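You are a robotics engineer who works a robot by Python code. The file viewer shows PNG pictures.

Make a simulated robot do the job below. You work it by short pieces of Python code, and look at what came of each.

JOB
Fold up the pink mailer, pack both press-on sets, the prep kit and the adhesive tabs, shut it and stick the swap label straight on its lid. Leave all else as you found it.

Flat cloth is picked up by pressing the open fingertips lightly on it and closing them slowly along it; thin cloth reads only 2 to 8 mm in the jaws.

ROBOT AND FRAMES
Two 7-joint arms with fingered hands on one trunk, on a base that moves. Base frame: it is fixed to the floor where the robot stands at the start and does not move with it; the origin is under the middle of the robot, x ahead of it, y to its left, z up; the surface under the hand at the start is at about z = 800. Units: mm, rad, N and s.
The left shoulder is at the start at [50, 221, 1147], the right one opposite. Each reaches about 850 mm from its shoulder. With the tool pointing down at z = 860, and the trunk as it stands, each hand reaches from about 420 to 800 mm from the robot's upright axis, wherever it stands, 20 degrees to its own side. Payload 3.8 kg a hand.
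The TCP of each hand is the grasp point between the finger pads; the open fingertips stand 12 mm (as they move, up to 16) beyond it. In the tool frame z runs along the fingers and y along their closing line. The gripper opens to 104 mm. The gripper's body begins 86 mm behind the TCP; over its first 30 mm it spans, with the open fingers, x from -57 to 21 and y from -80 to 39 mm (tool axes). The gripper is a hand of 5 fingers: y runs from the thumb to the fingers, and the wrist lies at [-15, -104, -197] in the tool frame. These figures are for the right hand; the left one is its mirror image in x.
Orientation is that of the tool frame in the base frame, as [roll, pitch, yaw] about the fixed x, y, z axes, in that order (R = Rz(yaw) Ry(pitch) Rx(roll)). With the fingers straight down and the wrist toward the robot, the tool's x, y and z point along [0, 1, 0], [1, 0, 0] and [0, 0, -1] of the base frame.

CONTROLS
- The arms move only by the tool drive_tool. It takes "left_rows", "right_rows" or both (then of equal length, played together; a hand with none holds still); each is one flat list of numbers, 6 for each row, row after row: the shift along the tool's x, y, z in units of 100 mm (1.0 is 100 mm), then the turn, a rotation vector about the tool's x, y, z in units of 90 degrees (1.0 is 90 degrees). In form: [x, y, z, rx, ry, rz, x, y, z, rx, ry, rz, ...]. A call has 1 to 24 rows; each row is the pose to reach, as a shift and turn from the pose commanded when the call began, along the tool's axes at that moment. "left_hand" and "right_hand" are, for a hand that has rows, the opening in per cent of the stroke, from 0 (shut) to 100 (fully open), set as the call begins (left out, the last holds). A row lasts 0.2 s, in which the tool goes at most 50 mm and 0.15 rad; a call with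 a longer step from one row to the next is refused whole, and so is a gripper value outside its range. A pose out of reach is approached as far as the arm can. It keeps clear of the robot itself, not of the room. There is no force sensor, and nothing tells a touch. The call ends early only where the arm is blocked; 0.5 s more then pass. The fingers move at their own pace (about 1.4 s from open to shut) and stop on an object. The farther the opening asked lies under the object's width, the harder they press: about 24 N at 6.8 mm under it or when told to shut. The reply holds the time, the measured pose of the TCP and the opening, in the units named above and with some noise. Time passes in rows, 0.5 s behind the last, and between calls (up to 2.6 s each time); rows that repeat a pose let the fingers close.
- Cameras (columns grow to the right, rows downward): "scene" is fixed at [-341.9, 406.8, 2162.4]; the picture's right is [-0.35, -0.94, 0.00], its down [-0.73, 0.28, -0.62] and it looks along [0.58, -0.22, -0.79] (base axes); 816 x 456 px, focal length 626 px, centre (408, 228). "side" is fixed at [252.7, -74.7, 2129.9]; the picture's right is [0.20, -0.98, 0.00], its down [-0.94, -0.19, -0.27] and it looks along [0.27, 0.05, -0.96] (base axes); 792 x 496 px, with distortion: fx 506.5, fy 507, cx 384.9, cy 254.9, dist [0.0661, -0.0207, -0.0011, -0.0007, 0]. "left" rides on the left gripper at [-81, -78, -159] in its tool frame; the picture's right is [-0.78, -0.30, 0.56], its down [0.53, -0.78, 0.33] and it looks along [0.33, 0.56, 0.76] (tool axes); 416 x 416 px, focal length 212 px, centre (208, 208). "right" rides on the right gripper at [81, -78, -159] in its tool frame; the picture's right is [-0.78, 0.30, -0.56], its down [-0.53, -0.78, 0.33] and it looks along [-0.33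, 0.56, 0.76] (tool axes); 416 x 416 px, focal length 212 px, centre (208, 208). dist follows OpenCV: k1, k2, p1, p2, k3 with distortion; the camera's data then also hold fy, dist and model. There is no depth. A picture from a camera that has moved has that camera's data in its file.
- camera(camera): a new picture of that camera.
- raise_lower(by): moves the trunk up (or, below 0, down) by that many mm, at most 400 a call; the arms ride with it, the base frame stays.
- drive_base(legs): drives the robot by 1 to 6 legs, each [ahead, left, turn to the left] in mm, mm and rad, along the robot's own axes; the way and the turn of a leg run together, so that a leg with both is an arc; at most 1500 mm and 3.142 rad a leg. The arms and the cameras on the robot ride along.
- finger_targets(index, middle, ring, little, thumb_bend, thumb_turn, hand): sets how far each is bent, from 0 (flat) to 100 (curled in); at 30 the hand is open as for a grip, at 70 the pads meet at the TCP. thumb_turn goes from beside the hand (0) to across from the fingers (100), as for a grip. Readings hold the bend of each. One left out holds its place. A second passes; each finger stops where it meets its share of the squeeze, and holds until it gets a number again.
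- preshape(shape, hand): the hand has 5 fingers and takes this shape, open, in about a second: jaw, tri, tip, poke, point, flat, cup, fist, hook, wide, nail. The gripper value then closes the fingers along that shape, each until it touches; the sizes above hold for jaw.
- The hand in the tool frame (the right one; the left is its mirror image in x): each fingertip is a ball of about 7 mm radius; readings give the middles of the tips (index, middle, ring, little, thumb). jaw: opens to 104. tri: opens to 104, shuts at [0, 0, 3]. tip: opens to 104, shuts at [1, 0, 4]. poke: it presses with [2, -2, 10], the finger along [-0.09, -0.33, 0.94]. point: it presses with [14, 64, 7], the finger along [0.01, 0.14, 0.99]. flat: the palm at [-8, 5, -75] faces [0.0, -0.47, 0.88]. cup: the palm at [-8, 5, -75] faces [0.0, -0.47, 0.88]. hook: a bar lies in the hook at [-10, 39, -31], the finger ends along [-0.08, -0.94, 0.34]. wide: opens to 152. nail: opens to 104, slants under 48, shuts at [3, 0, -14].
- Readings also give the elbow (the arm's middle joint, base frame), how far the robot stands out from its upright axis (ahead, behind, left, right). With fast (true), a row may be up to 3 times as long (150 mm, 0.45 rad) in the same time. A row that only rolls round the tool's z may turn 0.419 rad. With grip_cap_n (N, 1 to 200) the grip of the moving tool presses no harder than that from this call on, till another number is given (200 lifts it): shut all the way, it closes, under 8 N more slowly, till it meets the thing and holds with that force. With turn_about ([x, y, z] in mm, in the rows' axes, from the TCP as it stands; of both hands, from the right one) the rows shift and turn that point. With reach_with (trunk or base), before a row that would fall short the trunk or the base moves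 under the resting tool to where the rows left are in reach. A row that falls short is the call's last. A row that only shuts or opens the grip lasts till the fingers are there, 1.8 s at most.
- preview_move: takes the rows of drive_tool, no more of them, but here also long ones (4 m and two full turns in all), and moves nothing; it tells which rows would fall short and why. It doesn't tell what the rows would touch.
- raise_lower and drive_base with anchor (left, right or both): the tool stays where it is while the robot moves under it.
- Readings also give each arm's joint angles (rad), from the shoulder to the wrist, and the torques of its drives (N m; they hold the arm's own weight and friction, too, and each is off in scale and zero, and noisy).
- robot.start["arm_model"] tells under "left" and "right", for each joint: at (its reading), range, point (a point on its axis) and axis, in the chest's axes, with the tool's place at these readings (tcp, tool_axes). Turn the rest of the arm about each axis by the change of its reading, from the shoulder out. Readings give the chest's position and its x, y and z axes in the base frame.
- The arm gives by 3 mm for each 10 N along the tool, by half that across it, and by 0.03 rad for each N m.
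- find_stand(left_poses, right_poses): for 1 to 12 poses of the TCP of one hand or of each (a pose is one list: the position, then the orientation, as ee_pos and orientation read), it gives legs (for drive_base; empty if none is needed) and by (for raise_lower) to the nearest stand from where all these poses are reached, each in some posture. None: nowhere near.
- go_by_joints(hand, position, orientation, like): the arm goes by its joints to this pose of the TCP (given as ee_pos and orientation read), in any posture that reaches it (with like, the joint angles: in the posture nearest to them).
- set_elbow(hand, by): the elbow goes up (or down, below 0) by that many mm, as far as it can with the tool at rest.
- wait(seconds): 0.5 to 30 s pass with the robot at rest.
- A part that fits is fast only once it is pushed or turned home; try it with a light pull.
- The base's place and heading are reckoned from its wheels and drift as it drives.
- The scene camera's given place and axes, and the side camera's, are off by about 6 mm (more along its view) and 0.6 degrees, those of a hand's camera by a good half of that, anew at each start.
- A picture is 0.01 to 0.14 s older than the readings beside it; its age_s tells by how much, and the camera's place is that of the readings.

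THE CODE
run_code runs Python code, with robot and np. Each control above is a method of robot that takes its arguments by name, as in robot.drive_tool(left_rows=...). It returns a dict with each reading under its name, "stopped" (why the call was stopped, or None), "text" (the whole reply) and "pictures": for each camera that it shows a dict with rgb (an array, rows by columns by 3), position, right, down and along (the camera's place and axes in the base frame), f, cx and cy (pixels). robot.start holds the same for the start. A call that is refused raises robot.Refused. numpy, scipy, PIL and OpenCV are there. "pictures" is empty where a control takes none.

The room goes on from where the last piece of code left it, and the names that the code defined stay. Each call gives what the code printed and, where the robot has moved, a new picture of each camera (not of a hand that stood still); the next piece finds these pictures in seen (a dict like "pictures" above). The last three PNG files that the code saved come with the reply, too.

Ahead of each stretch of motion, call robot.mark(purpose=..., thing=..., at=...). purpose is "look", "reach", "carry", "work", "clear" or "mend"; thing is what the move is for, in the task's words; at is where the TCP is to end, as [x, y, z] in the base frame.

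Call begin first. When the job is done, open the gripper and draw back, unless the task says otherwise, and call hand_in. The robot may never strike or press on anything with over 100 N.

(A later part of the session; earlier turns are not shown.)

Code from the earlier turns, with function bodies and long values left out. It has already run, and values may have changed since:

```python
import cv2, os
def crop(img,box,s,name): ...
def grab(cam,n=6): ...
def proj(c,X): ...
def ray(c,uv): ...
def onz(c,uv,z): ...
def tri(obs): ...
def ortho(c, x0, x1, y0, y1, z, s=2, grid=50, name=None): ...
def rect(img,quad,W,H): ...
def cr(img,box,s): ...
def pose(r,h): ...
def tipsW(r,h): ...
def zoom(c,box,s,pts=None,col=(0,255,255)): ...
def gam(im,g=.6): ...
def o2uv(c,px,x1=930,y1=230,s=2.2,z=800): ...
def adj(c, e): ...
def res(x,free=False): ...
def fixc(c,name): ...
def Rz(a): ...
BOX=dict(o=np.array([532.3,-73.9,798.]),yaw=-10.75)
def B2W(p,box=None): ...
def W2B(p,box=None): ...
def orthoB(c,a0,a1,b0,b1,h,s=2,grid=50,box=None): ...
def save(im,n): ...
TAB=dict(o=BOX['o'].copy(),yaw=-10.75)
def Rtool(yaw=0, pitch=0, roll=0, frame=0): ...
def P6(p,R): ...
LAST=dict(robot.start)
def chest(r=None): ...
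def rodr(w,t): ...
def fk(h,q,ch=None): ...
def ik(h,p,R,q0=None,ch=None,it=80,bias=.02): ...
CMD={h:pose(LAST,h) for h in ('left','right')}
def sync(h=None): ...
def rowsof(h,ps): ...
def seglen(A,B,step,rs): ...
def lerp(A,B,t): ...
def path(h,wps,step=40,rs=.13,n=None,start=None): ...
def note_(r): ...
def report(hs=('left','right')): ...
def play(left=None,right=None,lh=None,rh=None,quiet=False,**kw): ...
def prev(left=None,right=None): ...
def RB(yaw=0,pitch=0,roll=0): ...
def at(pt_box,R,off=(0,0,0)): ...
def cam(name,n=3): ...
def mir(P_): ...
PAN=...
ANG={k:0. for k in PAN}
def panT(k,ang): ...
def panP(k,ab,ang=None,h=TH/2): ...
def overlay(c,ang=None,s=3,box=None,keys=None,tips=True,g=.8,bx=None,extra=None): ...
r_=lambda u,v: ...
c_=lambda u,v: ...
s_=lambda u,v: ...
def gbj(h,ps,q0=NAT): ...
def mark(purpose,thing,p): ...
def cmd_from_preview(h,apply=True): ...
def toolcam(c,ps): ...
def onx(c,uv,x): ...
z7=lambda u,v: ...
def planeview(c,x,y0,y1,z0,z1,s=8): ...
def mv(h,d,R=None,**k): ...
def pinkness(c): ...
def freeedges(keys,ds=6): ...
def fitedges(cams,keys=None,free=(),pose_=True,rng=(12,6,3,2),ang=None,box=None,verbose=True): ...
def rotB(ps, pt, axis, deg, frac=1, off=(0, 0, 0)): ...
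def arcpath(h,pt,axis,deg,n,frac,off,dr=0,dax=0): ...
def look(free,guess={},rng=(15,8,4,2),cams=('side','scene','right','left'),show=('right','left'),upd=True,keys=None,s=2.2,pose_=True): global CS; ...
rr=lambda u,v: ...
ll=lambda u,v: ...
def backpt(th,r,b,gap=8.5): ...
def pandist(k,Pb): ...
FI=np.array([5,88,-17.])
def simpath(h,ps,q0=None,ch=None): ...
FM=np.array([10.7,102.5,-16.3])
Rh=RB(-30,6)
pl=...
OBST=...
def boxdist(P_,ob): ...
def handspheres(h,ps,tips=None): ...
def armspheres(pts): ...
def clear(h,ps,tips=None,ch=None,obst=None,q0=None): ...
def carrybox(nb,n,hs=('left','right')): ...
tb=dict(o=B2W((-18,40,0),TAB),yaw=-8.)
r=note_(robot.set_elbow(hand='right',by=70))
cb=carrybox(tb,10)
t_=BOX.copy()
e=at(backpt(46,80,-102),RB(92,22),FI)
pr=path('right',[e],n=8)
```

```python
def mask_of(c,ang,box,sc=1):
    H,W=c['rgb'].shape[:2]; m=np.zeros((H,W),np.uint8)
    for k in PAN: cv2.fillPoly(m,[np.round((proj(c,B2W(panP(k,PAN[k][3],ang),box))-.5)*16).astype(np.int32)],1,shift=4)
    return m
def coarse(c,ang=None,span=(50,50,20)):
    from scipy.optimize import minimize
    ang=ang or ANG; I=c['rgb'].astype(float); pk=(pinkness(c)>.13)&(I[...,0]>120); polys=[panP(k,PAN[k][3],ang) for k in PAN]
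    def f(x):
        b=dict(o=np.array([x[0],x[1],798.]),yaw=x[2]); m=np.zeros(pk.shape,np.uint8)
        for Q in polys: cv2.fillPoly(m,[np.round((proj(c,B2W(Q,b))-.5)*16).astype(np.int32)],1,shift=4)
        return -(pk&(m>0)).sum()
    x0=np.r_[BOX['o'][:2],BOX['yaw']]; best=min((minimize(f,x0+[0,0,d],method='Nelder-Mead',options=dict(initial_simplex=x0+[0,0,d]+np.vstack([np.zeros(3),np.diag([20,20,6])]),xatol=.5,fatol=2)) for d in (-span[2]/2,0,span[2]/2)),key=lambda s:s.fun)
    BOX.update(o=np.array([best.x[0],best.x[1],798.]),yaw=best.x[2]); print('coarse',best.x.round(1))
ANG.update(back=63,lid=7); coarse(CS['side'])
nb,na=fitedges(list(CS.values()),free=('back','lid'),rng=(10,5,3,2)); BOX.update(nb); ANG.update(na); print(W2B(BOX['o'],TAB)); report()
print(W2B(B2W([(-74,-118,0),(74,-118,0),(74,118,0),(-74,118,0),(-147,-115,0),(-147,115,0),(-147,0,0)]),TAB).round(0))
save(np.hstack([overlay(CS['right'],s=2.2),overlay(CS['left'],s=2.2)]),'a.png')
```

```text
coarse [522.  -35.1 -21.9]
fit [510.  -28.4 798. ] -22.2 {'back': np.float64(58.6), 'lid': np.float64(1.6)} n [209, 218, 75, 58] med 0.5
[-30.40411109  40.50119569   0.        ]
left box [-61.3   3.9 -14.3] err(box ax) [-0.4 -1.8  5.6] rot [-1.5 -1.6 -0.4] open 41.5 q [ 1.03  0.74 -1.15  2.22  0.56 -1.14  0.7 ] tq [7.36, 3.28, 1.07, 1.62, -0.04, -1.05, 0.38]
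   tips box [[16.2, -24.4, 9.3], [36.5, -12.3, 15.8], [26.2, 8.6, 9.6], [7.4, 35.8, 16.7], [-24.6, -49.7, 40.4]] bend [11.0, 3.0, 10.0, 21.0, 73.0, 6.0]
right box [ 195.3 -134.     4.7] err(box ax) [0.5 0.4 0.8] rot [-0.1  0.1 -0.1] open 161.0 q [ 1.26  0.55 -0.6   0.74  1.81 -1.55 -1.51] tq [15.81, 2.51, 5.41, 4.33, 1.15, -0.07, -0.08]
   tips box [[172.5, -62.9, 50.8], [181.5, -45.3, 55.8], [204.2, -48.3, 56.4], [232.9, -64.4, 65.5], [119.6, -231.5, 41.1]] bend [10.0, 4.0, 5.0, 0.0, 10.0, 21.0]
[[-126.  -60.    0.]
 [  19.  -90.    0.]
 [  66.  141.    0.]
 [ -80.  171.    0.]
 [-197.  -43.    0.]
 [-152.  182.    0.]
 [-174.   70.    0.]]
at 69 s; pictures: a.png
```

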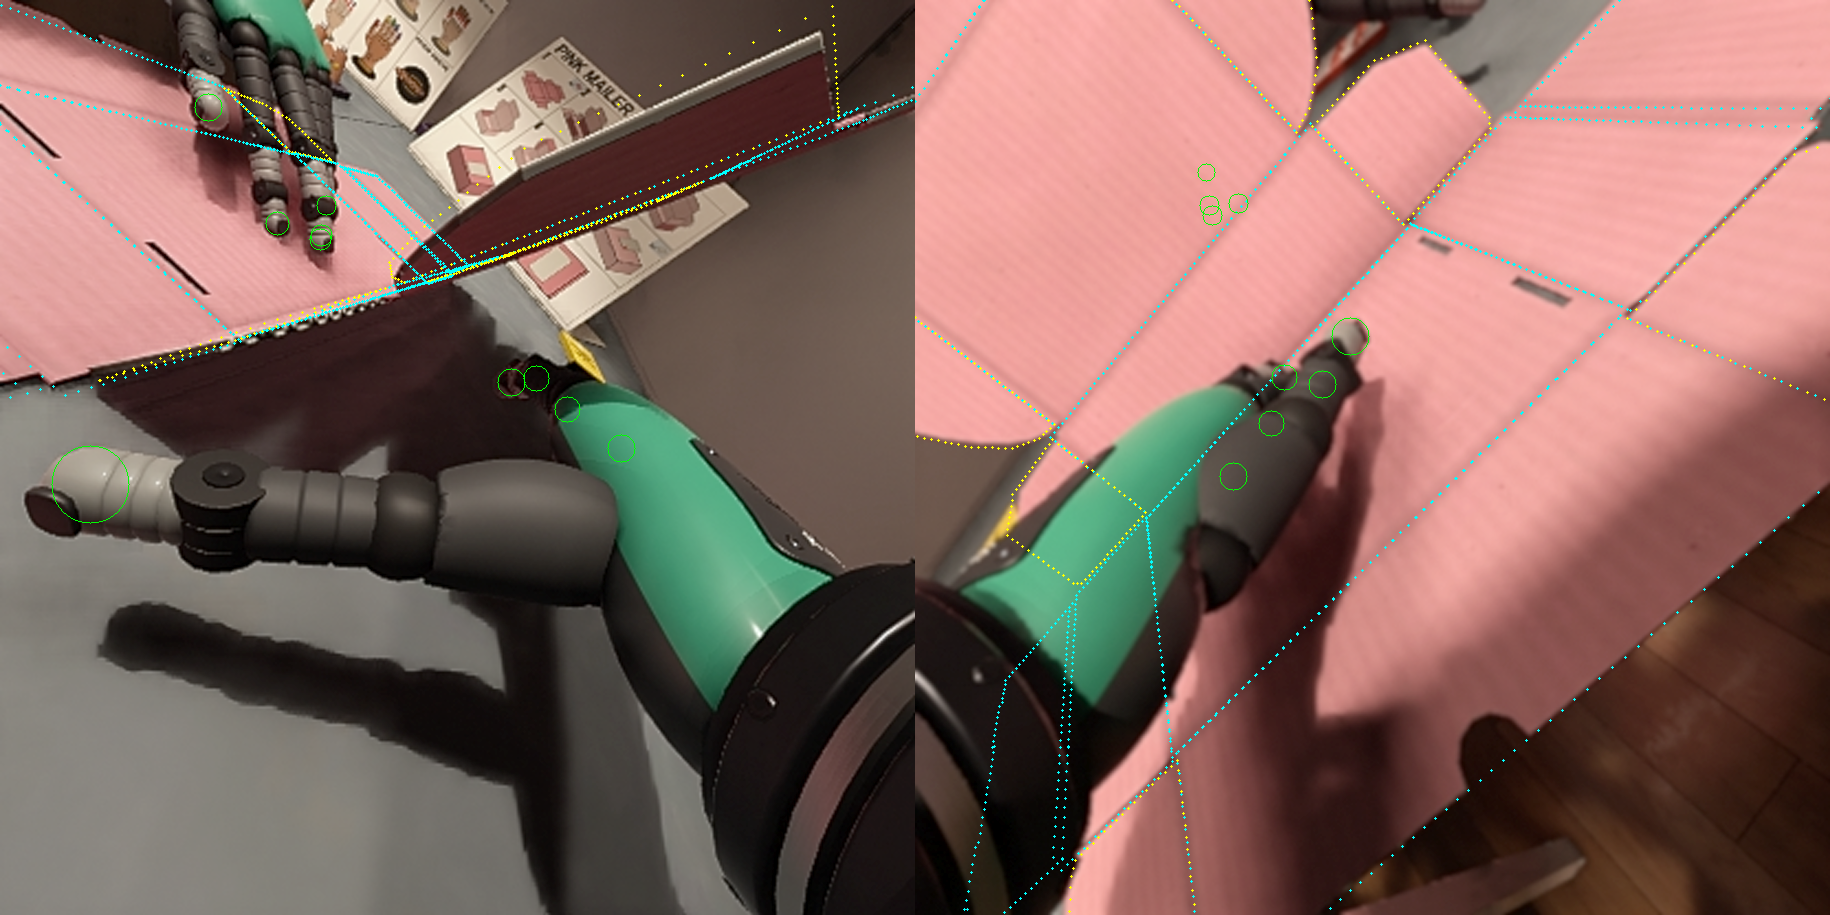

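```python
Rh=RB(-20,7)
pl=path('left',[(CMD['left'][0]+[0,0,16],CMD['left'][1],10),at((-16,-45,30),Rh,FM)+(25,)])
pr=path('right',[at(backpt(46,78,-98),RB(97,22),FI)],n=len(pl))
clear('left',pl); clear('right',pr)
mark('reach','pink mailer (hold its base)',at((-16,-45,4),Rh,FM))
play(pl,pr,quiet=True)
r=note_(robot.finger_targets(middle=8,little=31,hand='left')); print(LAST['left_fingertips'],LAST['left_bend'])
z=W2B(tipsW(LAST,'left'))[:4,2]; print(z)
play(mv('left',(0,0,-(z[:3].mean()-8.8)-9),step=7))
look(('back','lid'),rng=(8,5,3,2),show=None)
```

```text
left n 4 ikerr 0.0 q [ 1.01  0.78 -1.17  2.4   0.56 -1.23  0.72] elbow [243. 407. 916.] min elbow z 916 {('display', 'arm'): (22, 3, 0)}
right n 4 ikerr 0.0 q [ 0.89  0.82 -0.47  1.31  1.89 -1.32 -1.26] elbow [ 224. -426.  920.] min elbow z 920 {('stand', 'hand'): (20, 3, 13), ('label', 'hand'): (36, 3, 14), ('stand', 'arm'): (35, 3, 5), ('label', 'arm'): (32, 3, 4)}
["left joints allow a turn about the tool's z of: [3.84, -0.873]", "right joints allow a turn about the tool's z of: [3.84, -1.745]"]
[[-6.0, 81.2, -9.0], [11.3, 95.4, -10.4], [29.5, 83.9, -9.4], [46.8, 55.3, -17.8], [-41.5, 57.3, -46.9]] [13.0, 8.0, 12.0, 32.0, 73.0, 6.0]
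[19.06447826 22.22839181 19.89551332 24.81638466]
["left joints allow a turn about the tool's z of: [3.84, -1.047]"]
left box [-113.8  -21.9  -13.4] err(box ax) [-0.5 -1.   5.9] rot [-1.  -1.3  0. ] open 41.8 q [ 0.97  0.8  -1.2   2.39  0.48 -1.17  0.74] tq [6.17, 3.93, 1.08, 1.71, 0.01, -0.57, 0.35]
   tips box [[-40.7, -55.4, 10.1], [-22.8, -43.0, 11.2], [-26.5, -22.3, 10.0], [-49.0, 4.3, 12.6], [-81.4, -78.0, 41.4]] bend [11.0, 8.0, 11.0, 31.0, 73.0, 6.0]
fit [508.9 -30.5 798. ] -21.91 {'back': np.float64(57.3), 'lid': np.float64(3.0)} n [230, 205, 113, 105] med 0.62
at 73 s; pictures: scene, right, left, side
```

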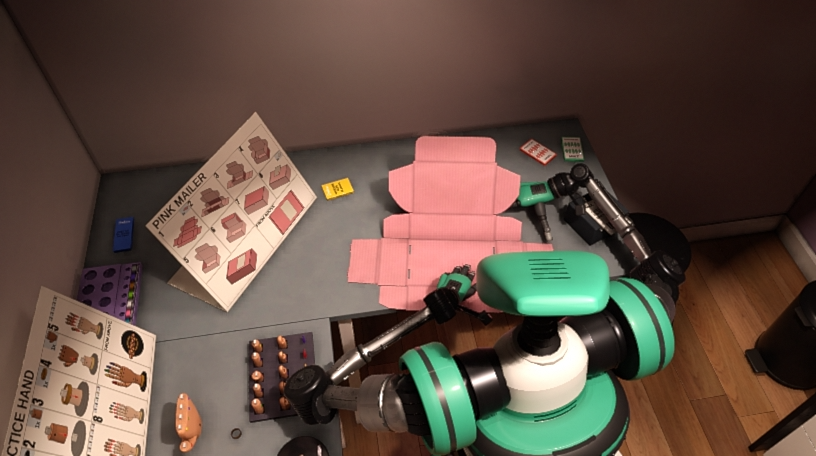

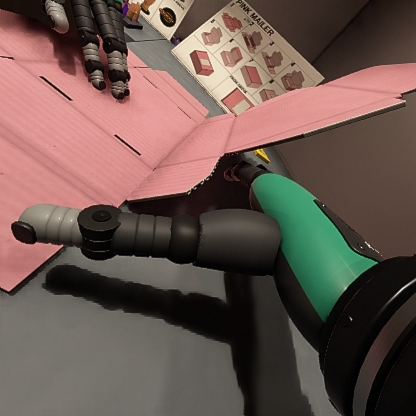

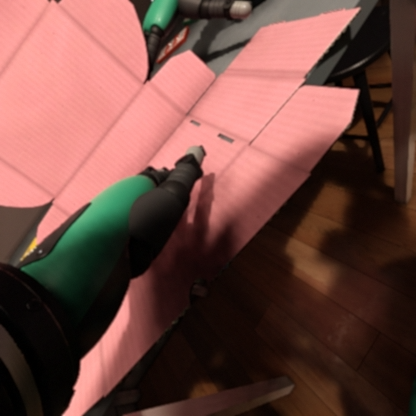

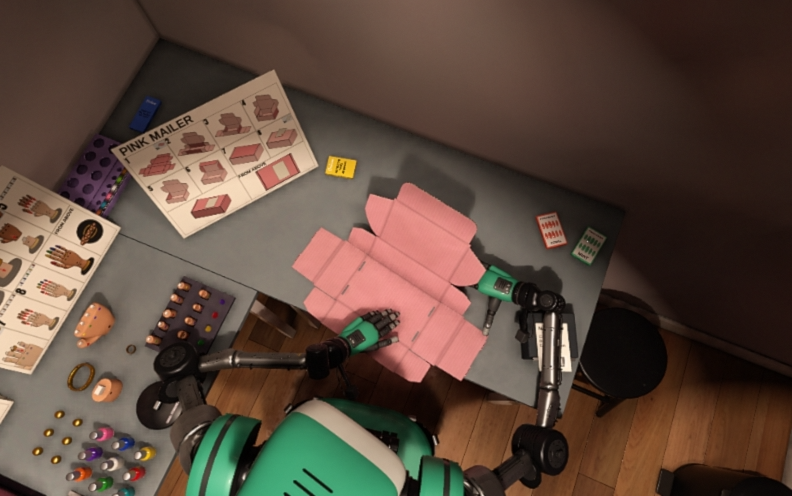

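```python
FI=np.array([2.5,86.5,-15.])
wp=[at(backpt(th,r,b),RB(yw,pt),FI)+(18,) for th,r,b,yw,pt in ((58,72,-96,98,20),(76,67,-94,100,17),(95,64,-92,101,14),(110,62,-92,101,12),(125,61,-92,101,10),(140,61,-92,100,8),(152,61,-92,99,6))]
wp+=[at(backpt(th,r,b),RB(yw,pt),FI)+(9,) for th,r,b,yw,pt in ((165,61,-92,98,5),(179,61,-92,97,4))]
pr=path('right',wp,rs=.08); clear('right',pr); t=prev(right=pr)
if 'every row is in reach' in t:
    mark('work','pink mailer (back wall)',pr[-1])
    play(right=pr); print(LAST['right_fingertips'],LAST['right_elbow']); report(['left'])
    look(('back','lid'),dict(back=170,lid=-30),rng=(20,10,5,3,2))
    print(pandist('back',W2B(tipsW(LAST,'right'))).round(1))
```

```text
right n 10 ikerr 0.0 q [ 0.71  1.13 -0.57  1.94  1.69 -1.14 -0.82] elbow [ 162. -478.  958.] min elbow z 928 {('stand', 'hand'): (28, 0, 13), ('label', 'hand'): (44, 0, 14)}
every row is in reach
["right joints allow a turn about the tool's z of: [3.142, -2.618]"]
right box [  31.9 -176.8    4. ] err(box ax) [ 5.7 -0.5 14.4] rot [ 3.7 -1.7 -2. ] open 169.1 q [ 0.68  1.17 -0.52  1.95  1.76 -1.08 -0.84] tq [-1.39, 4.01, -3.56, 4.95, -0.19, -2.63, -0.6]
   tips box [[28.6, -88.3, 38.6], [39.0, -74.9, 37.5], [55.9, -84.4, 35.5], [80.5, -102.9, 50.2], [-62.7, -247.2, 55.5]] bend [4.0, 1.0, 5.0, 0.0, 10.0, 21.0]
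[[-4.7, 92.4, -21.8], [-16.3, 104.6, -18.9], [-32.2, 93.4, -18.2], [-55.3, 75.1, -35.4], [99.8, -53.9, -60.8]] [154.1, -482.7, 963.9]
left box [-113.2  -18.8  -14.4] err(box ax) [ 0.  -0.8  4.9] rot [-0.8 -1.4  0.3] open 42.0 q [ 0.97  0.8  -1.2   2.39  0.48 -1.17  0.74] tq [6.61, 2.02, 1.15, 2.91, 0.19, -0.45, 0.18]
   tips box [[-38.7, -50.8, 8.8], [-20.3, -43.4, 13.7], [-24.4, -19.6, 10.7], [-48.4, 7.2, 11.8], [-80.9, -75.1, 40.3]] bend [11.0, 6.0, 10.0, 31.0, 73.0, 6.0]
fit [506.7 -26.5 798. ] -22.35 {'back': np.float64(143.0), 'lid': np.float64(9.4)} n [151, 147, 88, 52] med 0.44
[[ 130.   -90.9   -4.3]
 [ 121.1  -77.4   -9.7]
 [ 106.4  -86.8  -18.2]
 [  95.4 -105.1  -44.9]
 [ 212.2 -250.4   36.3]]
at 76 s; pictures: scene, right, side, a.png
```

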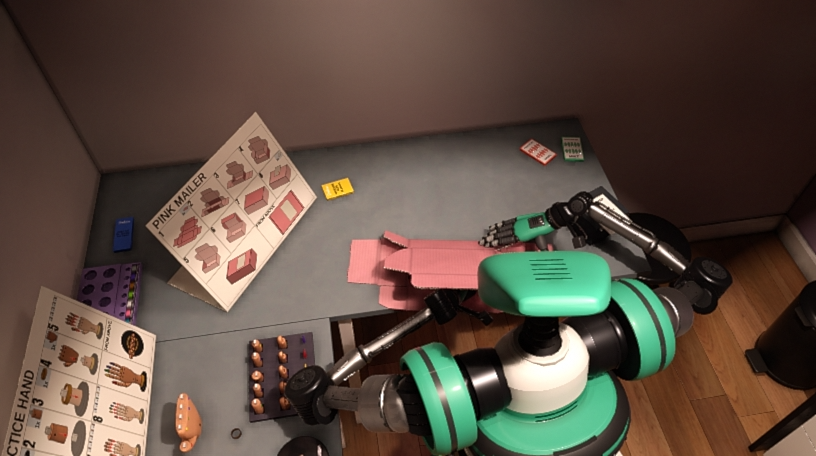

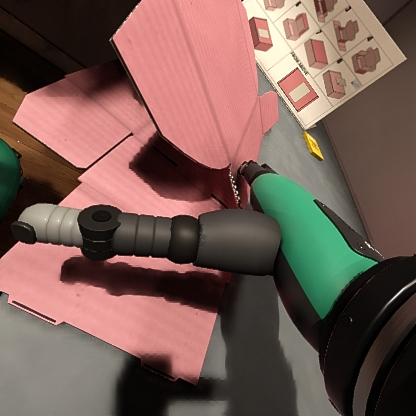

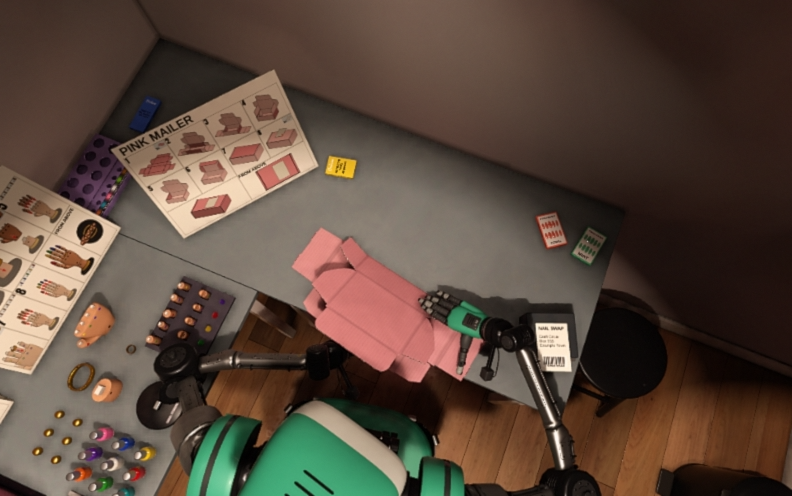

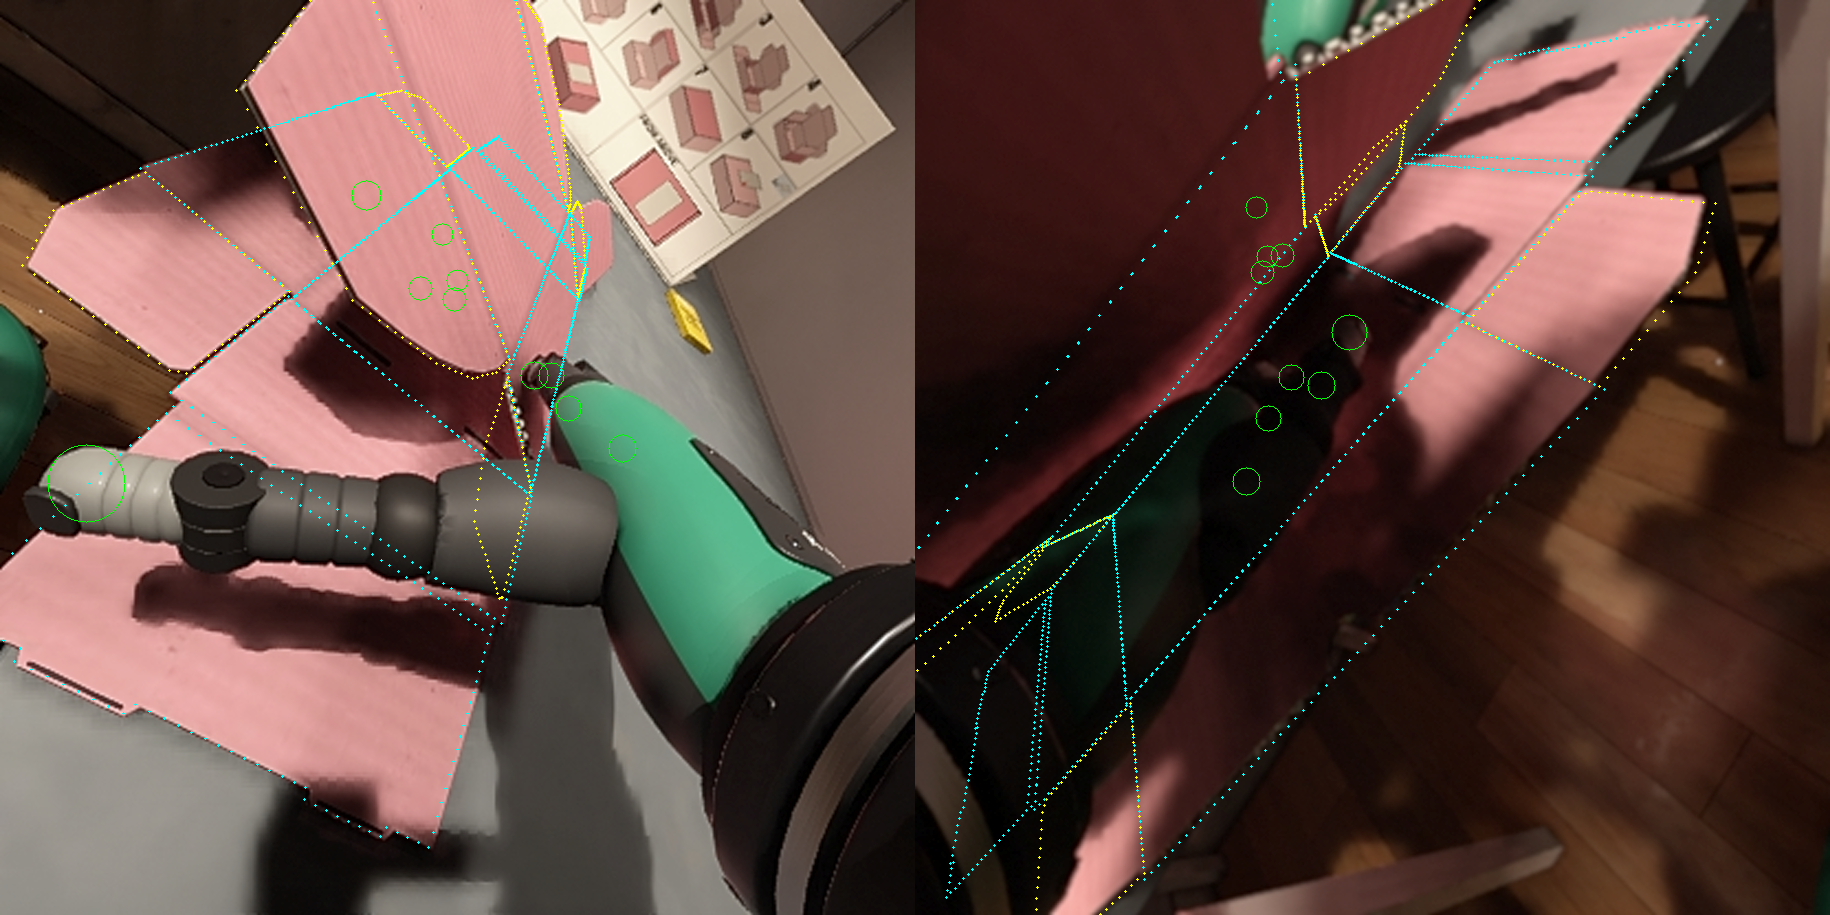

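```python
nb,na=fitedges(list(CS.values()),free=('back','lid','beL','beR','flR','flL','tuck'),ang={**ANG,'beL':-30,'beR':-20},rng=(15,8,4,2))
save(np.hstack([overlay(CS['right'],na,s=6,box=(180,70,320,230),keys=[],tips=False,g=.6),overlay(CS['left'],na,s=6,box=(130,0,270,160),keys=[],tips=False,g=.45)]),'a.png')
save(np.hstack([overlay(CS['side'],na,s=4,box=(280,210,500,400),keys=['beL','beR'],tips=False),overlay(CS['scene'],na,s=4,box=(340,170,560,360),keys=['beL','beR'],tips=False)]),'b.png')
```

```text
fit [507.9 -27.2 798. ] -22.26 {'back': np.float64(146.0), 'lid': np.float64(5.8), 'beL': np.float64(-22.9), 'beR': np.float64(-8.0), 'flR': np.float64(8.9), 'flL': np.float64(-3.7), 'tuck': np.float64(-0.0)} n [142, 162, 101, 66] med 0.42
at 76 s; pictures: a.png, b.png
```

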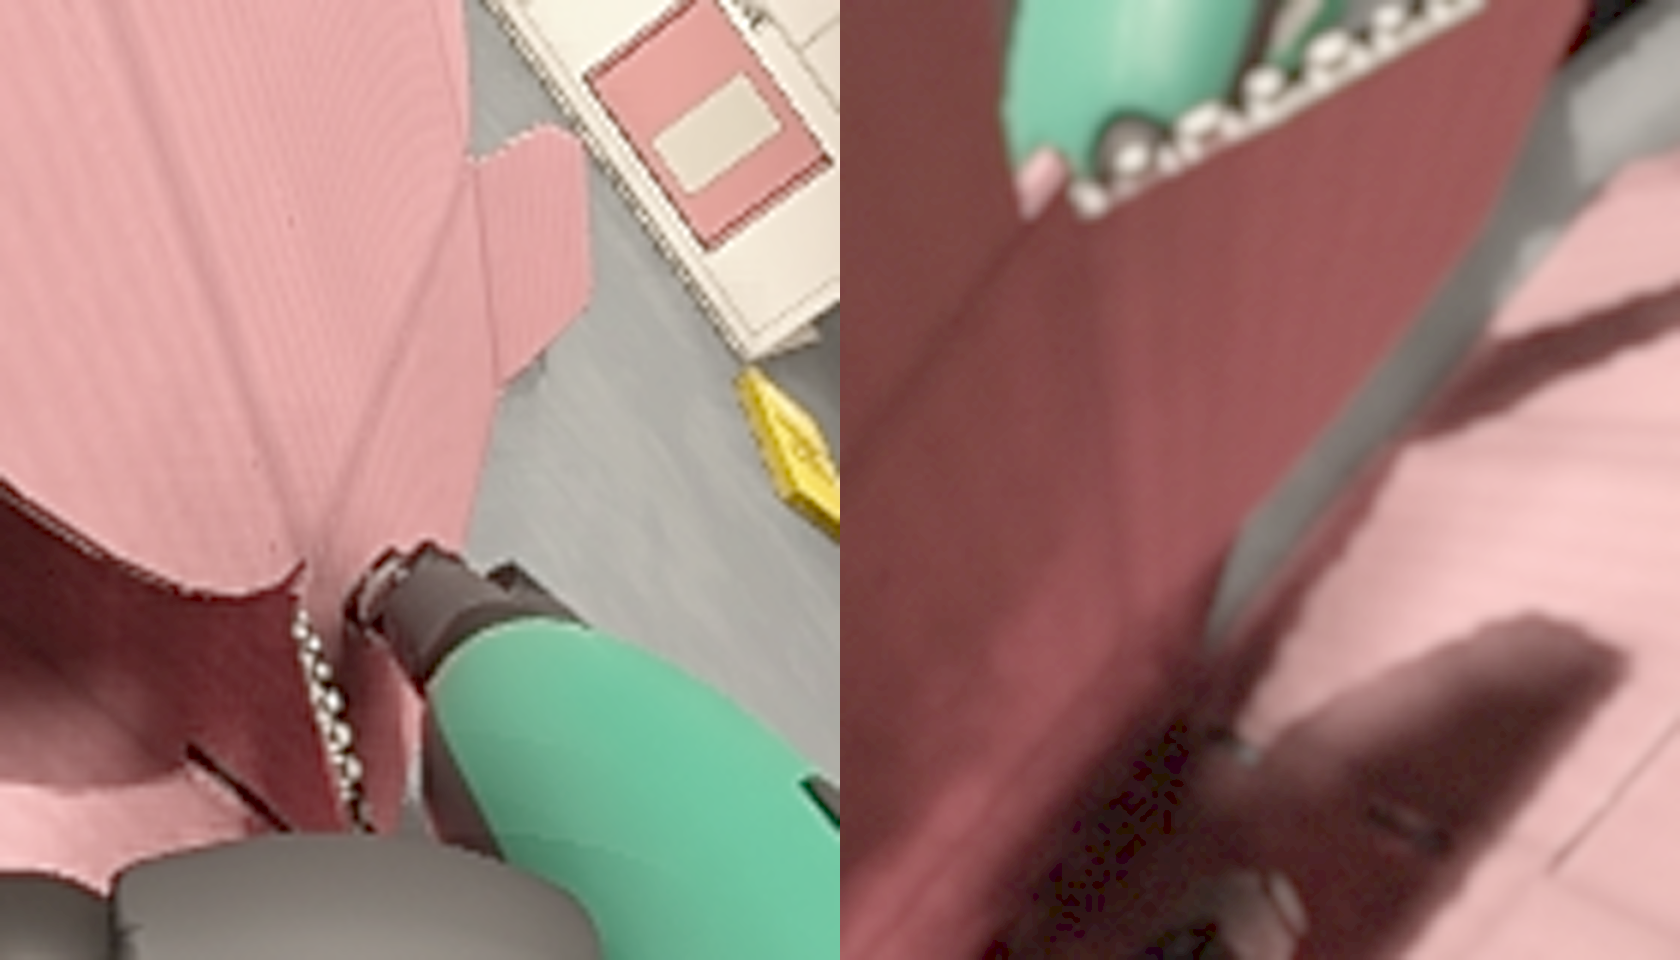

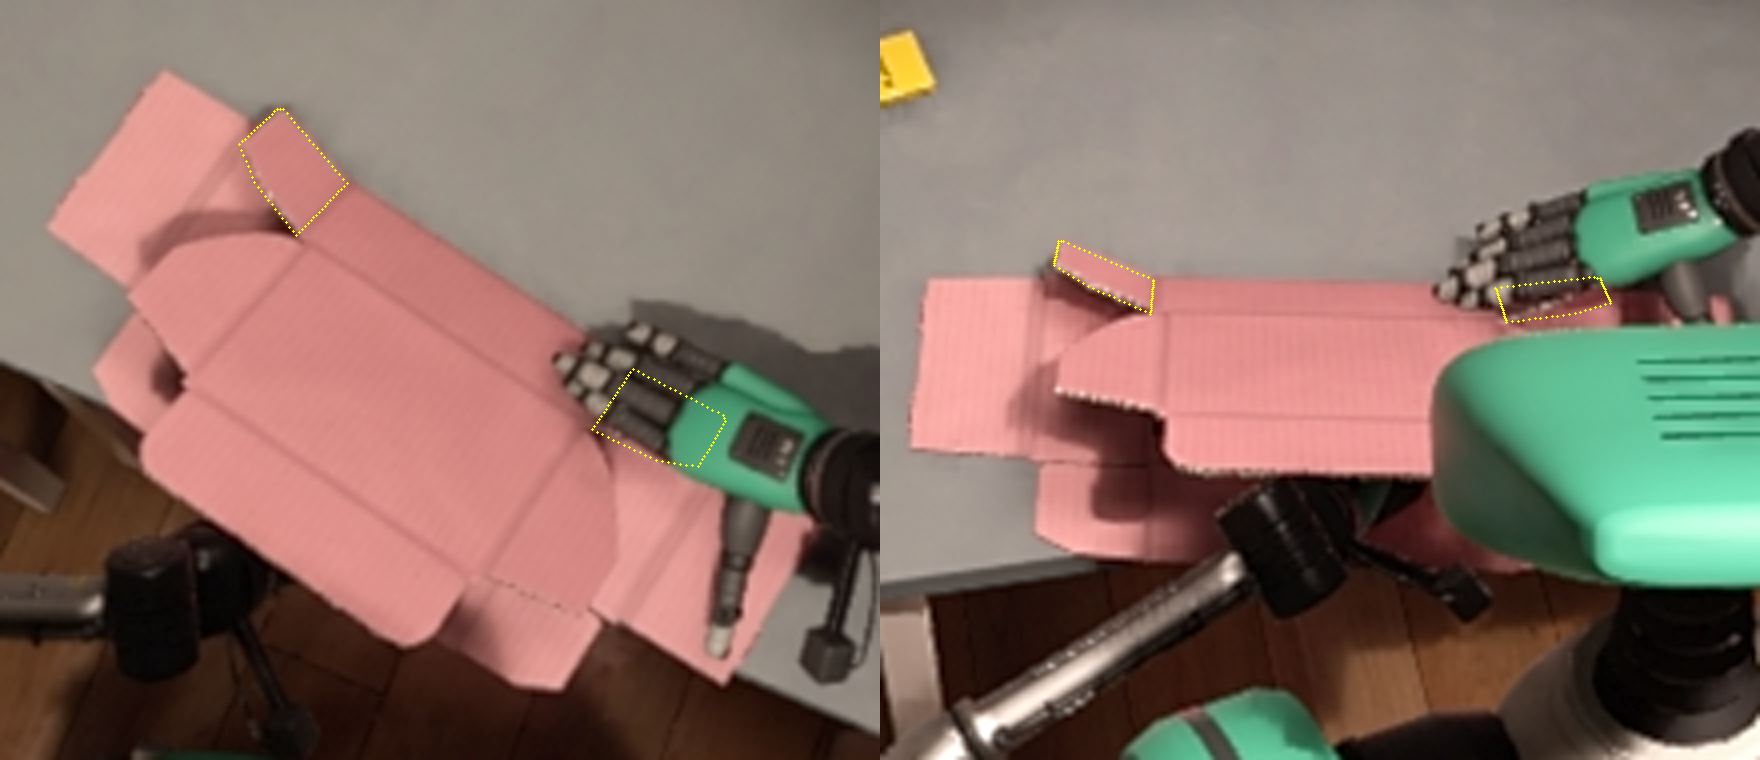

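```python
BOX.update(nb); ANG.update(na)
mark('work','pink mailer (back wall)',at(backpt(150,61,-92),RB(99,6),FI))
play(right=path('right',[at(backpt(150,61,-92),RB(99,6),FI)],step=10))
note_(robot.wait(seconds=6)); report(['right'])
look(('back','lid','beL'),rng=(6,4,2),show=None)
wp=[at(backpt(th,r,b),RB(yw,pt),FI)+(16,) for th,r,b,yw,pt in ((135,61,-92,100,8),(115,62,-92,101,12),(95,64,-92,101,14),(76,67,-94,100,17),(52,72,-96,98,20))]
pr=path('right',wp,rs=.08); clear('right',pr); play(right=pr)
look(('back','lid','beL','beR'),dict(back=72,lid=3,beL=-8,beR=-4),rng=(30,15,8,4,2)); print(pandist('back',W2B(tipsW(LAST,'right'))).round(1))
```

```text
["right joints allow a turn about the tool's z of: [3.316, -2.618]"]
right box [  42.5 -174.8   17.3] err(box ax) [1.2 0.2 2.4] rot [ 0.7 -0.3 -0.9] open 164.2 q [ 0.77  1.11 -0.54  1.9   1.76 -1.19 -0.84] tq [7.67, 5.36, 5.5, 4.48, 1.18, -0.65, -0.21]
   tips box [[32.3, -91.9, 43.9], [40.8, -74.7, 43.8], [61.6, -80.6, 46.4], [87.3, -97.4, 61.4], [-47.9, -248.9, 71.1]] bend [10.0, 4.0, 5.0, 0.0, 10.0, 21.0]
right box [  42.3 -175.1   17.5] err(box ax) [ 1.  -0.   2.6] rot [ 0.5 -0.2 -0.9] open 164.2 q [ 0.77  1.11 -0.54  1.9   1.76 -1.2  -0.84] tq [7.19, 5.69, 5.77, 4.18, 1.17, -0.62, -0.24]
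   tips box [[32.0, -92.0, 43.8], [40.5, -74.8, 43.6], [61.3, -80.7, 46.2], [87.0, -97.3, 61.2], [-48.0, -249.0, 71.7]] bend [10.0, 4.0, 5.0, 0.0, 10.0, 21.0]
fit [505.6 -26.8 798. ] -22.75 {'back': np.float64(142.8), 'lid': np.float64(5.9), 'beL': np.float64(-17.6)} n [156, 149, 104, 47] med 0.39
right n 7 ikerr 0.0 q [ 0.87  0.89 -0.5   1.42  1.91 -1.29 -1.2 ] elbow [ 213. -438.  927.] min elbow z 927 {('stand', 'hand'): (24, 6, 13), ('label', 'hand'): (40, 6, 14), ('label', 'arm'): (44, 6, 4)}
["right joints allow a turn about the tool's z of: [3.84, -1.92]"]
right box [ 139.9 -173.9    8.6] err(box ax) [ 1.6 -2.8 -0.2] rot [-0.1  0.1  0.1] open 161.3 q [ 0.87  0.88 -0.49  1.42  1.9  -1.3  -1.2 ] tq [11.06, 7.06, 8.24, 3.85, 0.96, 0.4, -0.01]
   tips box [[126.6, -99.3, 52.3], [138.2, -82.6, 56.1], [160.3, -88.5, 57.5], [186.5, -108.1, 67.4], [51.2, -258.6, 47.6]] bend [10.0, 4.0, 5.0, 0.0, 10.0, 21.0]
fit [506.9 -28.9 798. ] -21.9 {'back': np.float64(82.3), 'lid': np.float64(5.2), 'beL': np.float64(-7.5), 'beR': np.float64(-4.6)} n [234, 230, 96, 102] med 0.46
[[ 131.8  -99.8  -40.7]
 [ 137.1  -83.2  -51.9]
 [ 141.4  -89.5  -73.6]
 [ 154.7 -109.5  -97.9]
 [ 116.7 -258.    35.7]]
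at 85 s; pictures: scene, right, side, a.png
```

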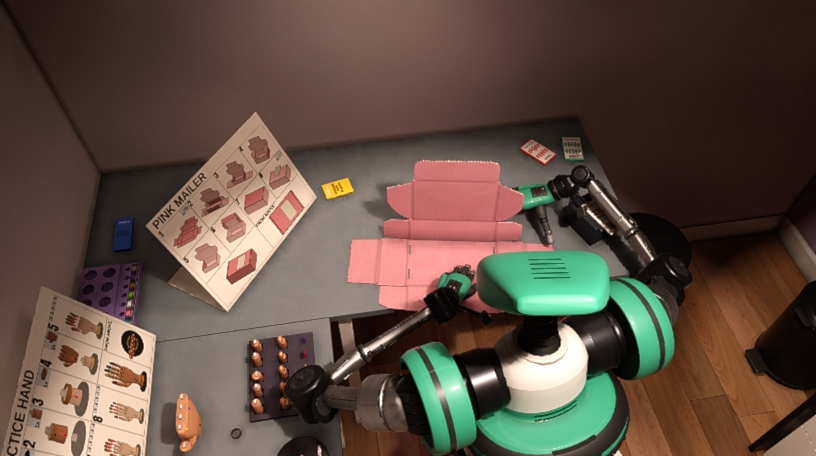

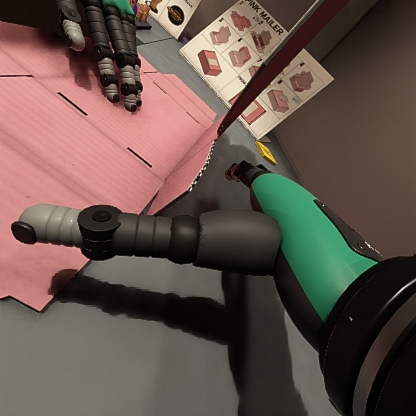

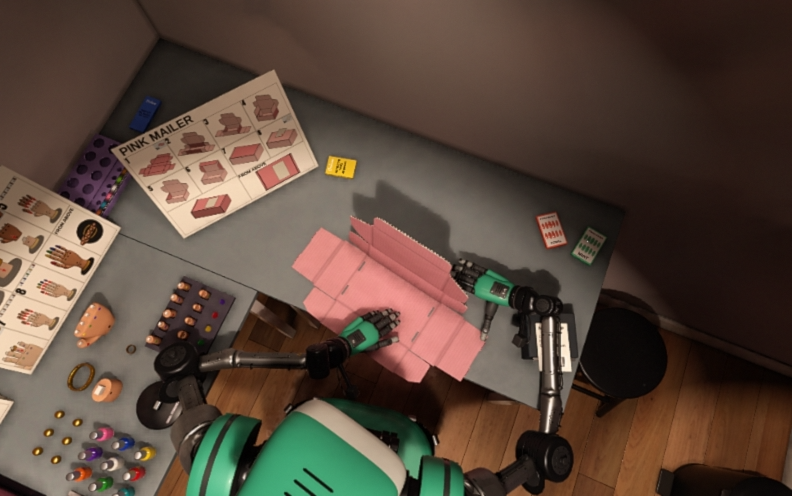

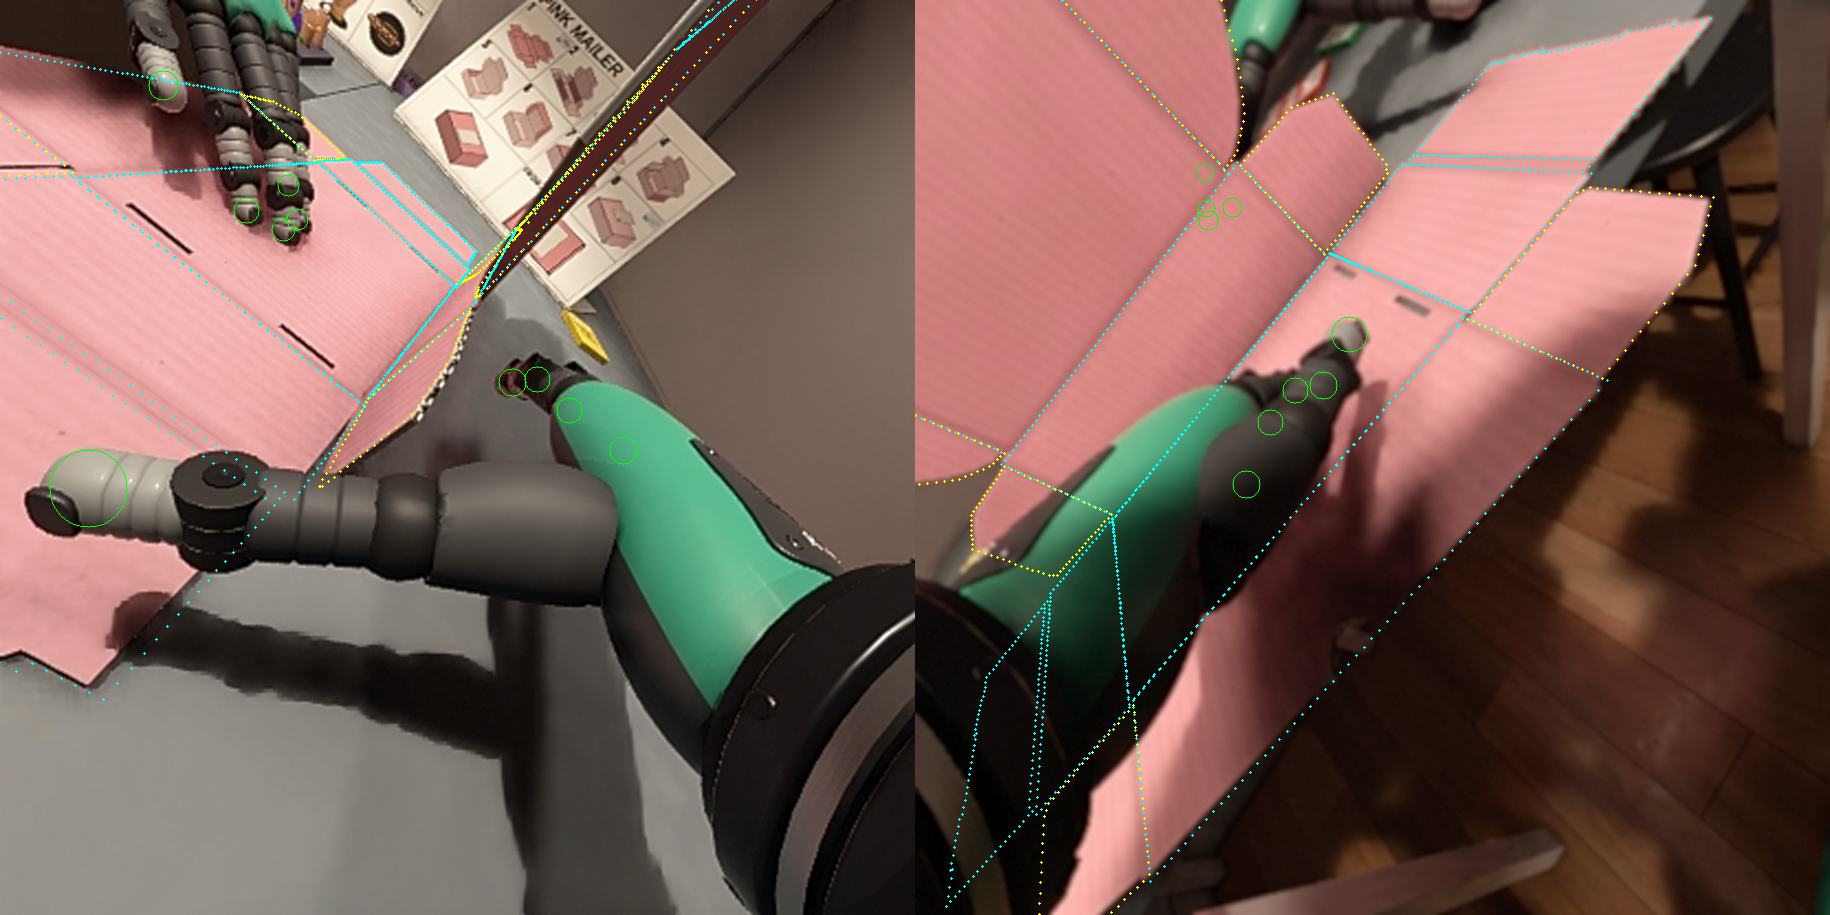

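```python
def frontpt(th,r,b,gap=8.5):
    p=backpt(th,r,b,gap); p[0]*=-1; return p
FRM=np.array([-11.3,97,-11.5]); FLR=np.array([33,98,-23.5])
pr=path('right',[at((135,-150,62),RB(95,10),FRM)+(35,),at((118,-208,72),RB(90,4),FRM)+(35,),at((60,-208,70),RB(90,4),FRM)+(35,),at((30,-165,55),RB(90,4),FRM)+(35,),at((27,-64,30),RB(90,5),FRM)+(35,)])
pl=path('left',[(CMD['left'][0]+[0,0,22],CMD['left'][1],12),at((-100,0,42),RB(-45,8),FLR)+(35,),at((-165,5,25),RB(-58,10),FLR)+(30,)],n=len(pr))
clear('right',pr); clear('left',pl); t=prev(pl,pr)
print(W2B(B2W([(-147,0,0),(-147,-20,0)]),TAB))
```

```text
right n 11 ikerr 0.0 q [ 0.62  1.09 -0.44  2.06  1.56 -1.14 -0.6 ] elbow [ 155. -474.  944.] min elbow z 940 {('stand', 'hand'): (29, 0, 12)}
left n 11 ikerr 14.9 q [ 0.95  1.54 -1.17  2.49  1.68 -0.6  -0.69] elbow [ 108.  514. 1050.] min elbow z 912 {('display', 'arm'): (18, 0, 0)}
left hand would fall short: row 8, 9 (row 8: joint 4 at its end (1 is at the shoulder); short by 12.0 mm and 0.035 rad; another posture of the arm reaches the last pose; with reach_with the robot looks for a place from which the rows are in reach)
[[-177.5967105    67.92393181    0.        ]
 [-181.46375013   48.30134267    0.        ]]
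at 85 s; pictures: scene, side
```

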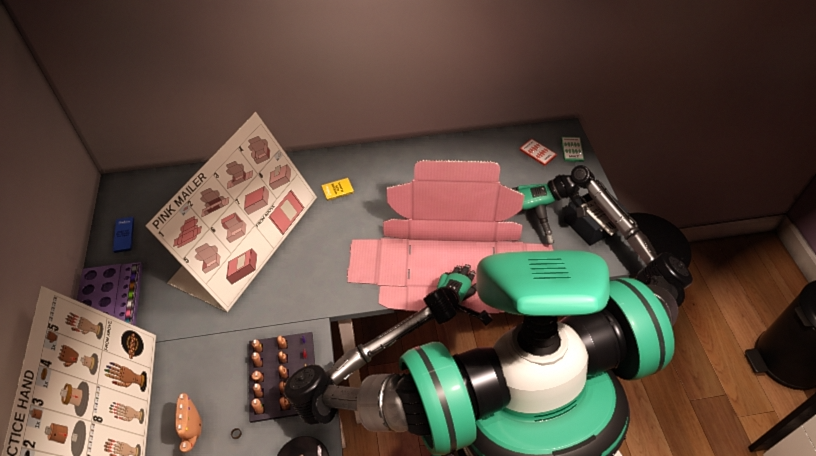

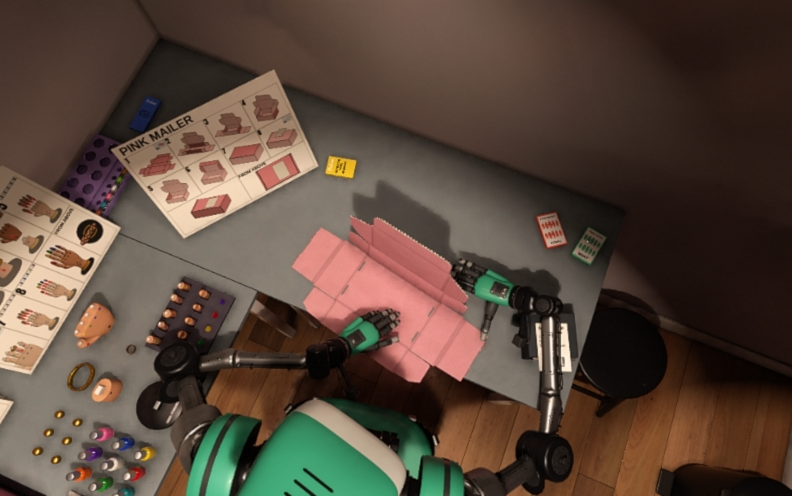

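```python
mark('clear','pink mailer (base)',CMD['left'][0]+[0,0,70])
old={h:CMD[h] for h in CMD}
r=note_(robot.raise_lower(by=70)); print(r['stopped'],LAST['chest position'],LAST['left_elbow'],LAST['right_elbow'])
for h in CMD: CMD[h]=(old[h][0]+[0,0,70],old[h][1])
report(); cmd_from_preview('left'); cmd_from_preview('right')
look(('back','lid','beL','beR'),rng=(12,6,4,2),show=None)
```

```text
None [11.7, -1.0, 1153.0] [187.3, 379.4, 939.8] [214.7, -382.8, 967.6]
left box [-108.3  -19.1   49.6] err(box ax) [ 2.5 -0.3 -1.1] rot [ 0.2  0.2 -0.1] open 41.7 q [ 0.65  0.65 -0.94  2.28  0.5  -1.23  0.48] tq [9.34, 1.24, 3.44, 5.99, -0.44, 0.63, 0.34]
   tips box [[-35.8, -52.5, 67.4], [-17.2, -41.2, 69.4], [-20.7, -19.6, 69.8], [-42.4, 6.3, 73.7], [-74.5, -75.9, 102.8]] bend [14.0, 8.0, 12.0, 31.0, 73.0, 6.0]
right box [ 135.5 -171.5   77.2] err(box ax) [ 1.8  0.3 -1.6] rot [-0.   0.2 -0.2] open 161.3 q [ 0.77  0.62 -0.24  1.26  1.61 -1.49 -1.22] tq [13.05, 5.88, 6.16, 5.19, 1.09, 0.22, -0.05]
   tips box [[123.8, -96.6, 120.9], [135.8, -80.1, 124.7], [157.8, -86.5, 126.0], [183.6, -106.6, 135.8], [45.3, -254.4, 116.4]] bend [10.0, 4.0, 5.0, 0.0, 10.0, 21.0]
left cmd diff [ 0.2 -0.3  0.7] [-0.    0.   -0.01] [1. 1. 1.]
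right cmd diff [ 0.2 -0.3  0.3] [-0.01 -0.01 -0.01] [1. 1. 1.]
fit [507.1 -27.4 798. ] -22.29 {'back': np.float64(82.1), 'lid': np.float64(5.1), 'beL': np.float64(-7.5), 'beR': np.float64(-4.5)} n [238, 241, 127, 80] med 0.47
at 86 s; pictures: scene, right, left, side
```

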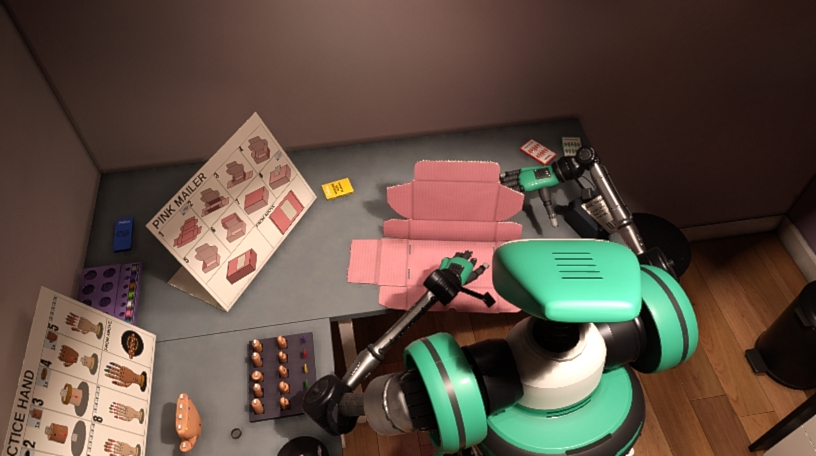

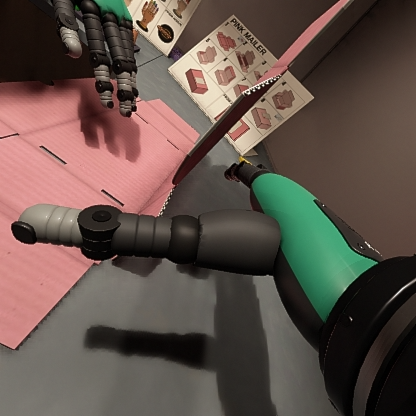

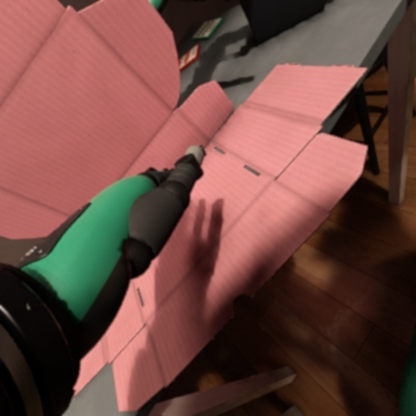

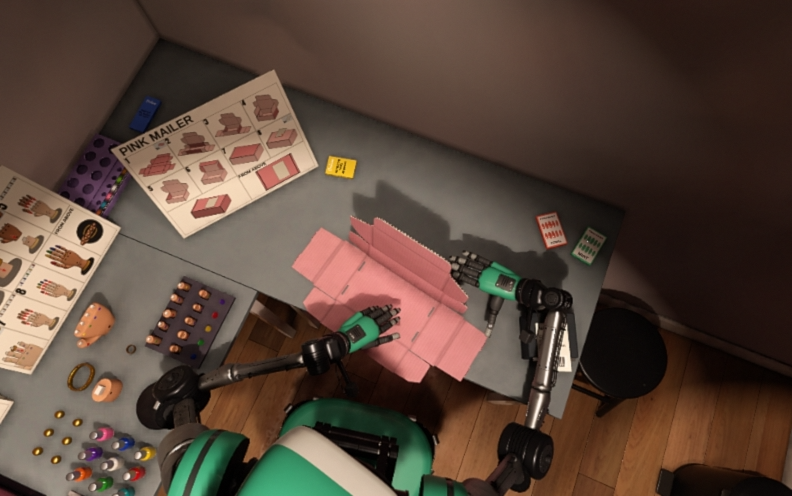

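```python
pr=path('right',[at((132,-160,105),RB(95,10),FRM)+(40,),at((115,-208,88),RB(90,4),FRM)+(40,),at((62,-208,76),RB(90,4),FRM)+(40,),at((30,-165,55),RB(90,4),FRM)+(40,),at((27,-64,28),RB(90,5),FRM)+(35,)])
pl=path('left',[at((-110,0,55),RB(-52,8),FLR)+(35,),at((-168,0,15),RB(-60,10),FLR)+(30,),at((-168,0,-20),RB(-60,10),FLR)+(20,)],n=len(pr))
clear('right',pr); clear('left',pl); t=prev(pl,pr)
if 'every row' in t:
    note_(robot.finger_targets(index=0,middle=0,ring=0,little=100,hand='left'))
    note_(robot.finger_targets(index=11,middle=8,ring=11,little=31,hand='right'))
    mark('reach','pink mailer (front wall)',pl[-1])
    play(pl,pr); print(LAST['left_fingertips'],LAST['right_fingertips'])
    look(('back','lid'),rng=(6,4,2))
```

```text
right n 10 ikerr 0.0 q [ 0.36  0.76 -0.3   1.88  1.31 -1.25 -0.77] elbow [ 126. -417.  942.] min elbow z 942 {}
left n 10 ikerr 0.0 q [ 0.43  1.24 -0.98  2.16  1.59 -0.6  -0.97] elbow [ 100.  488. 1039.] min elbow z 956 {}
every row is in reach
["left joints allow a turn about the tool's z of: [3.84, -0.175]", "right joints allow a turn about the tool's z of: [2.618, -2.618]"]
left box [-241.    63.8  -59.7] err(box ax) [1.8 0.2 0.5] rot [-0.1  0.1 -0. ] open 39.2 q [ 0.4   1.23 -0.96  2.15  1.59 -0.62 -0.98] tq [6.35, 7.15, 2.94, 4.68, 0.22, 0.3, 0.43]
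   tips box [[-206.1, -19.5, -18.0], [-181.1, -17.9, -23.0], [-167.2, 1.0, -18.4], [-222.7, 105.0, -2.2], [-252.8, 1.4, -3.4]] bend [0.0, 0.0, 0.0, 96.0, 73.0, 6.0]
right box [  14.9 -159.2    8.4] err(box ax) [-0.8  0.4  0.3] rot [-0.2  0.3 -0.1] open 157.2 q [ 0.36  0.74 -0.29  1.87  1.3  -1.27 -0.77] tq [8.41, 5.83, 6.81, 4.81, 0.77, 0.63, -0.13]
   tips box [[4.4, -76.3, 27.2], [26.7, -65.2, 26.2], [45.6, -74.4, 27.0], [62.8, -104.8, 30.9], [-84.7, -217.8, 64.9]] bend [10.0, 8.0, 11.0, 31.0, 9.0, 21.0]
[[-11.5, 95.5, -25.3], [11.0, 105.6, -18.5], [32.4, 97.1, -24.7], [36.3, -16.1, -61.4], [-41.5, 57.3, -46.9]] [[10.7, 84.2, -11.9], [-11.5, 95.2, -10.0], [-30.5, 86.1, -11.7], [-47.7, 56.2, -18.1], [99.8, -53.9, -60.8]]
fit [504.8 -27.6 798. ] -22.38 {'back': np.float64(81.6), 'lid': np.float64(5.5)} n [233, 233, 172, 56] med 0.4
at 91 s; pictures: scene, right, left, side, a.png
```

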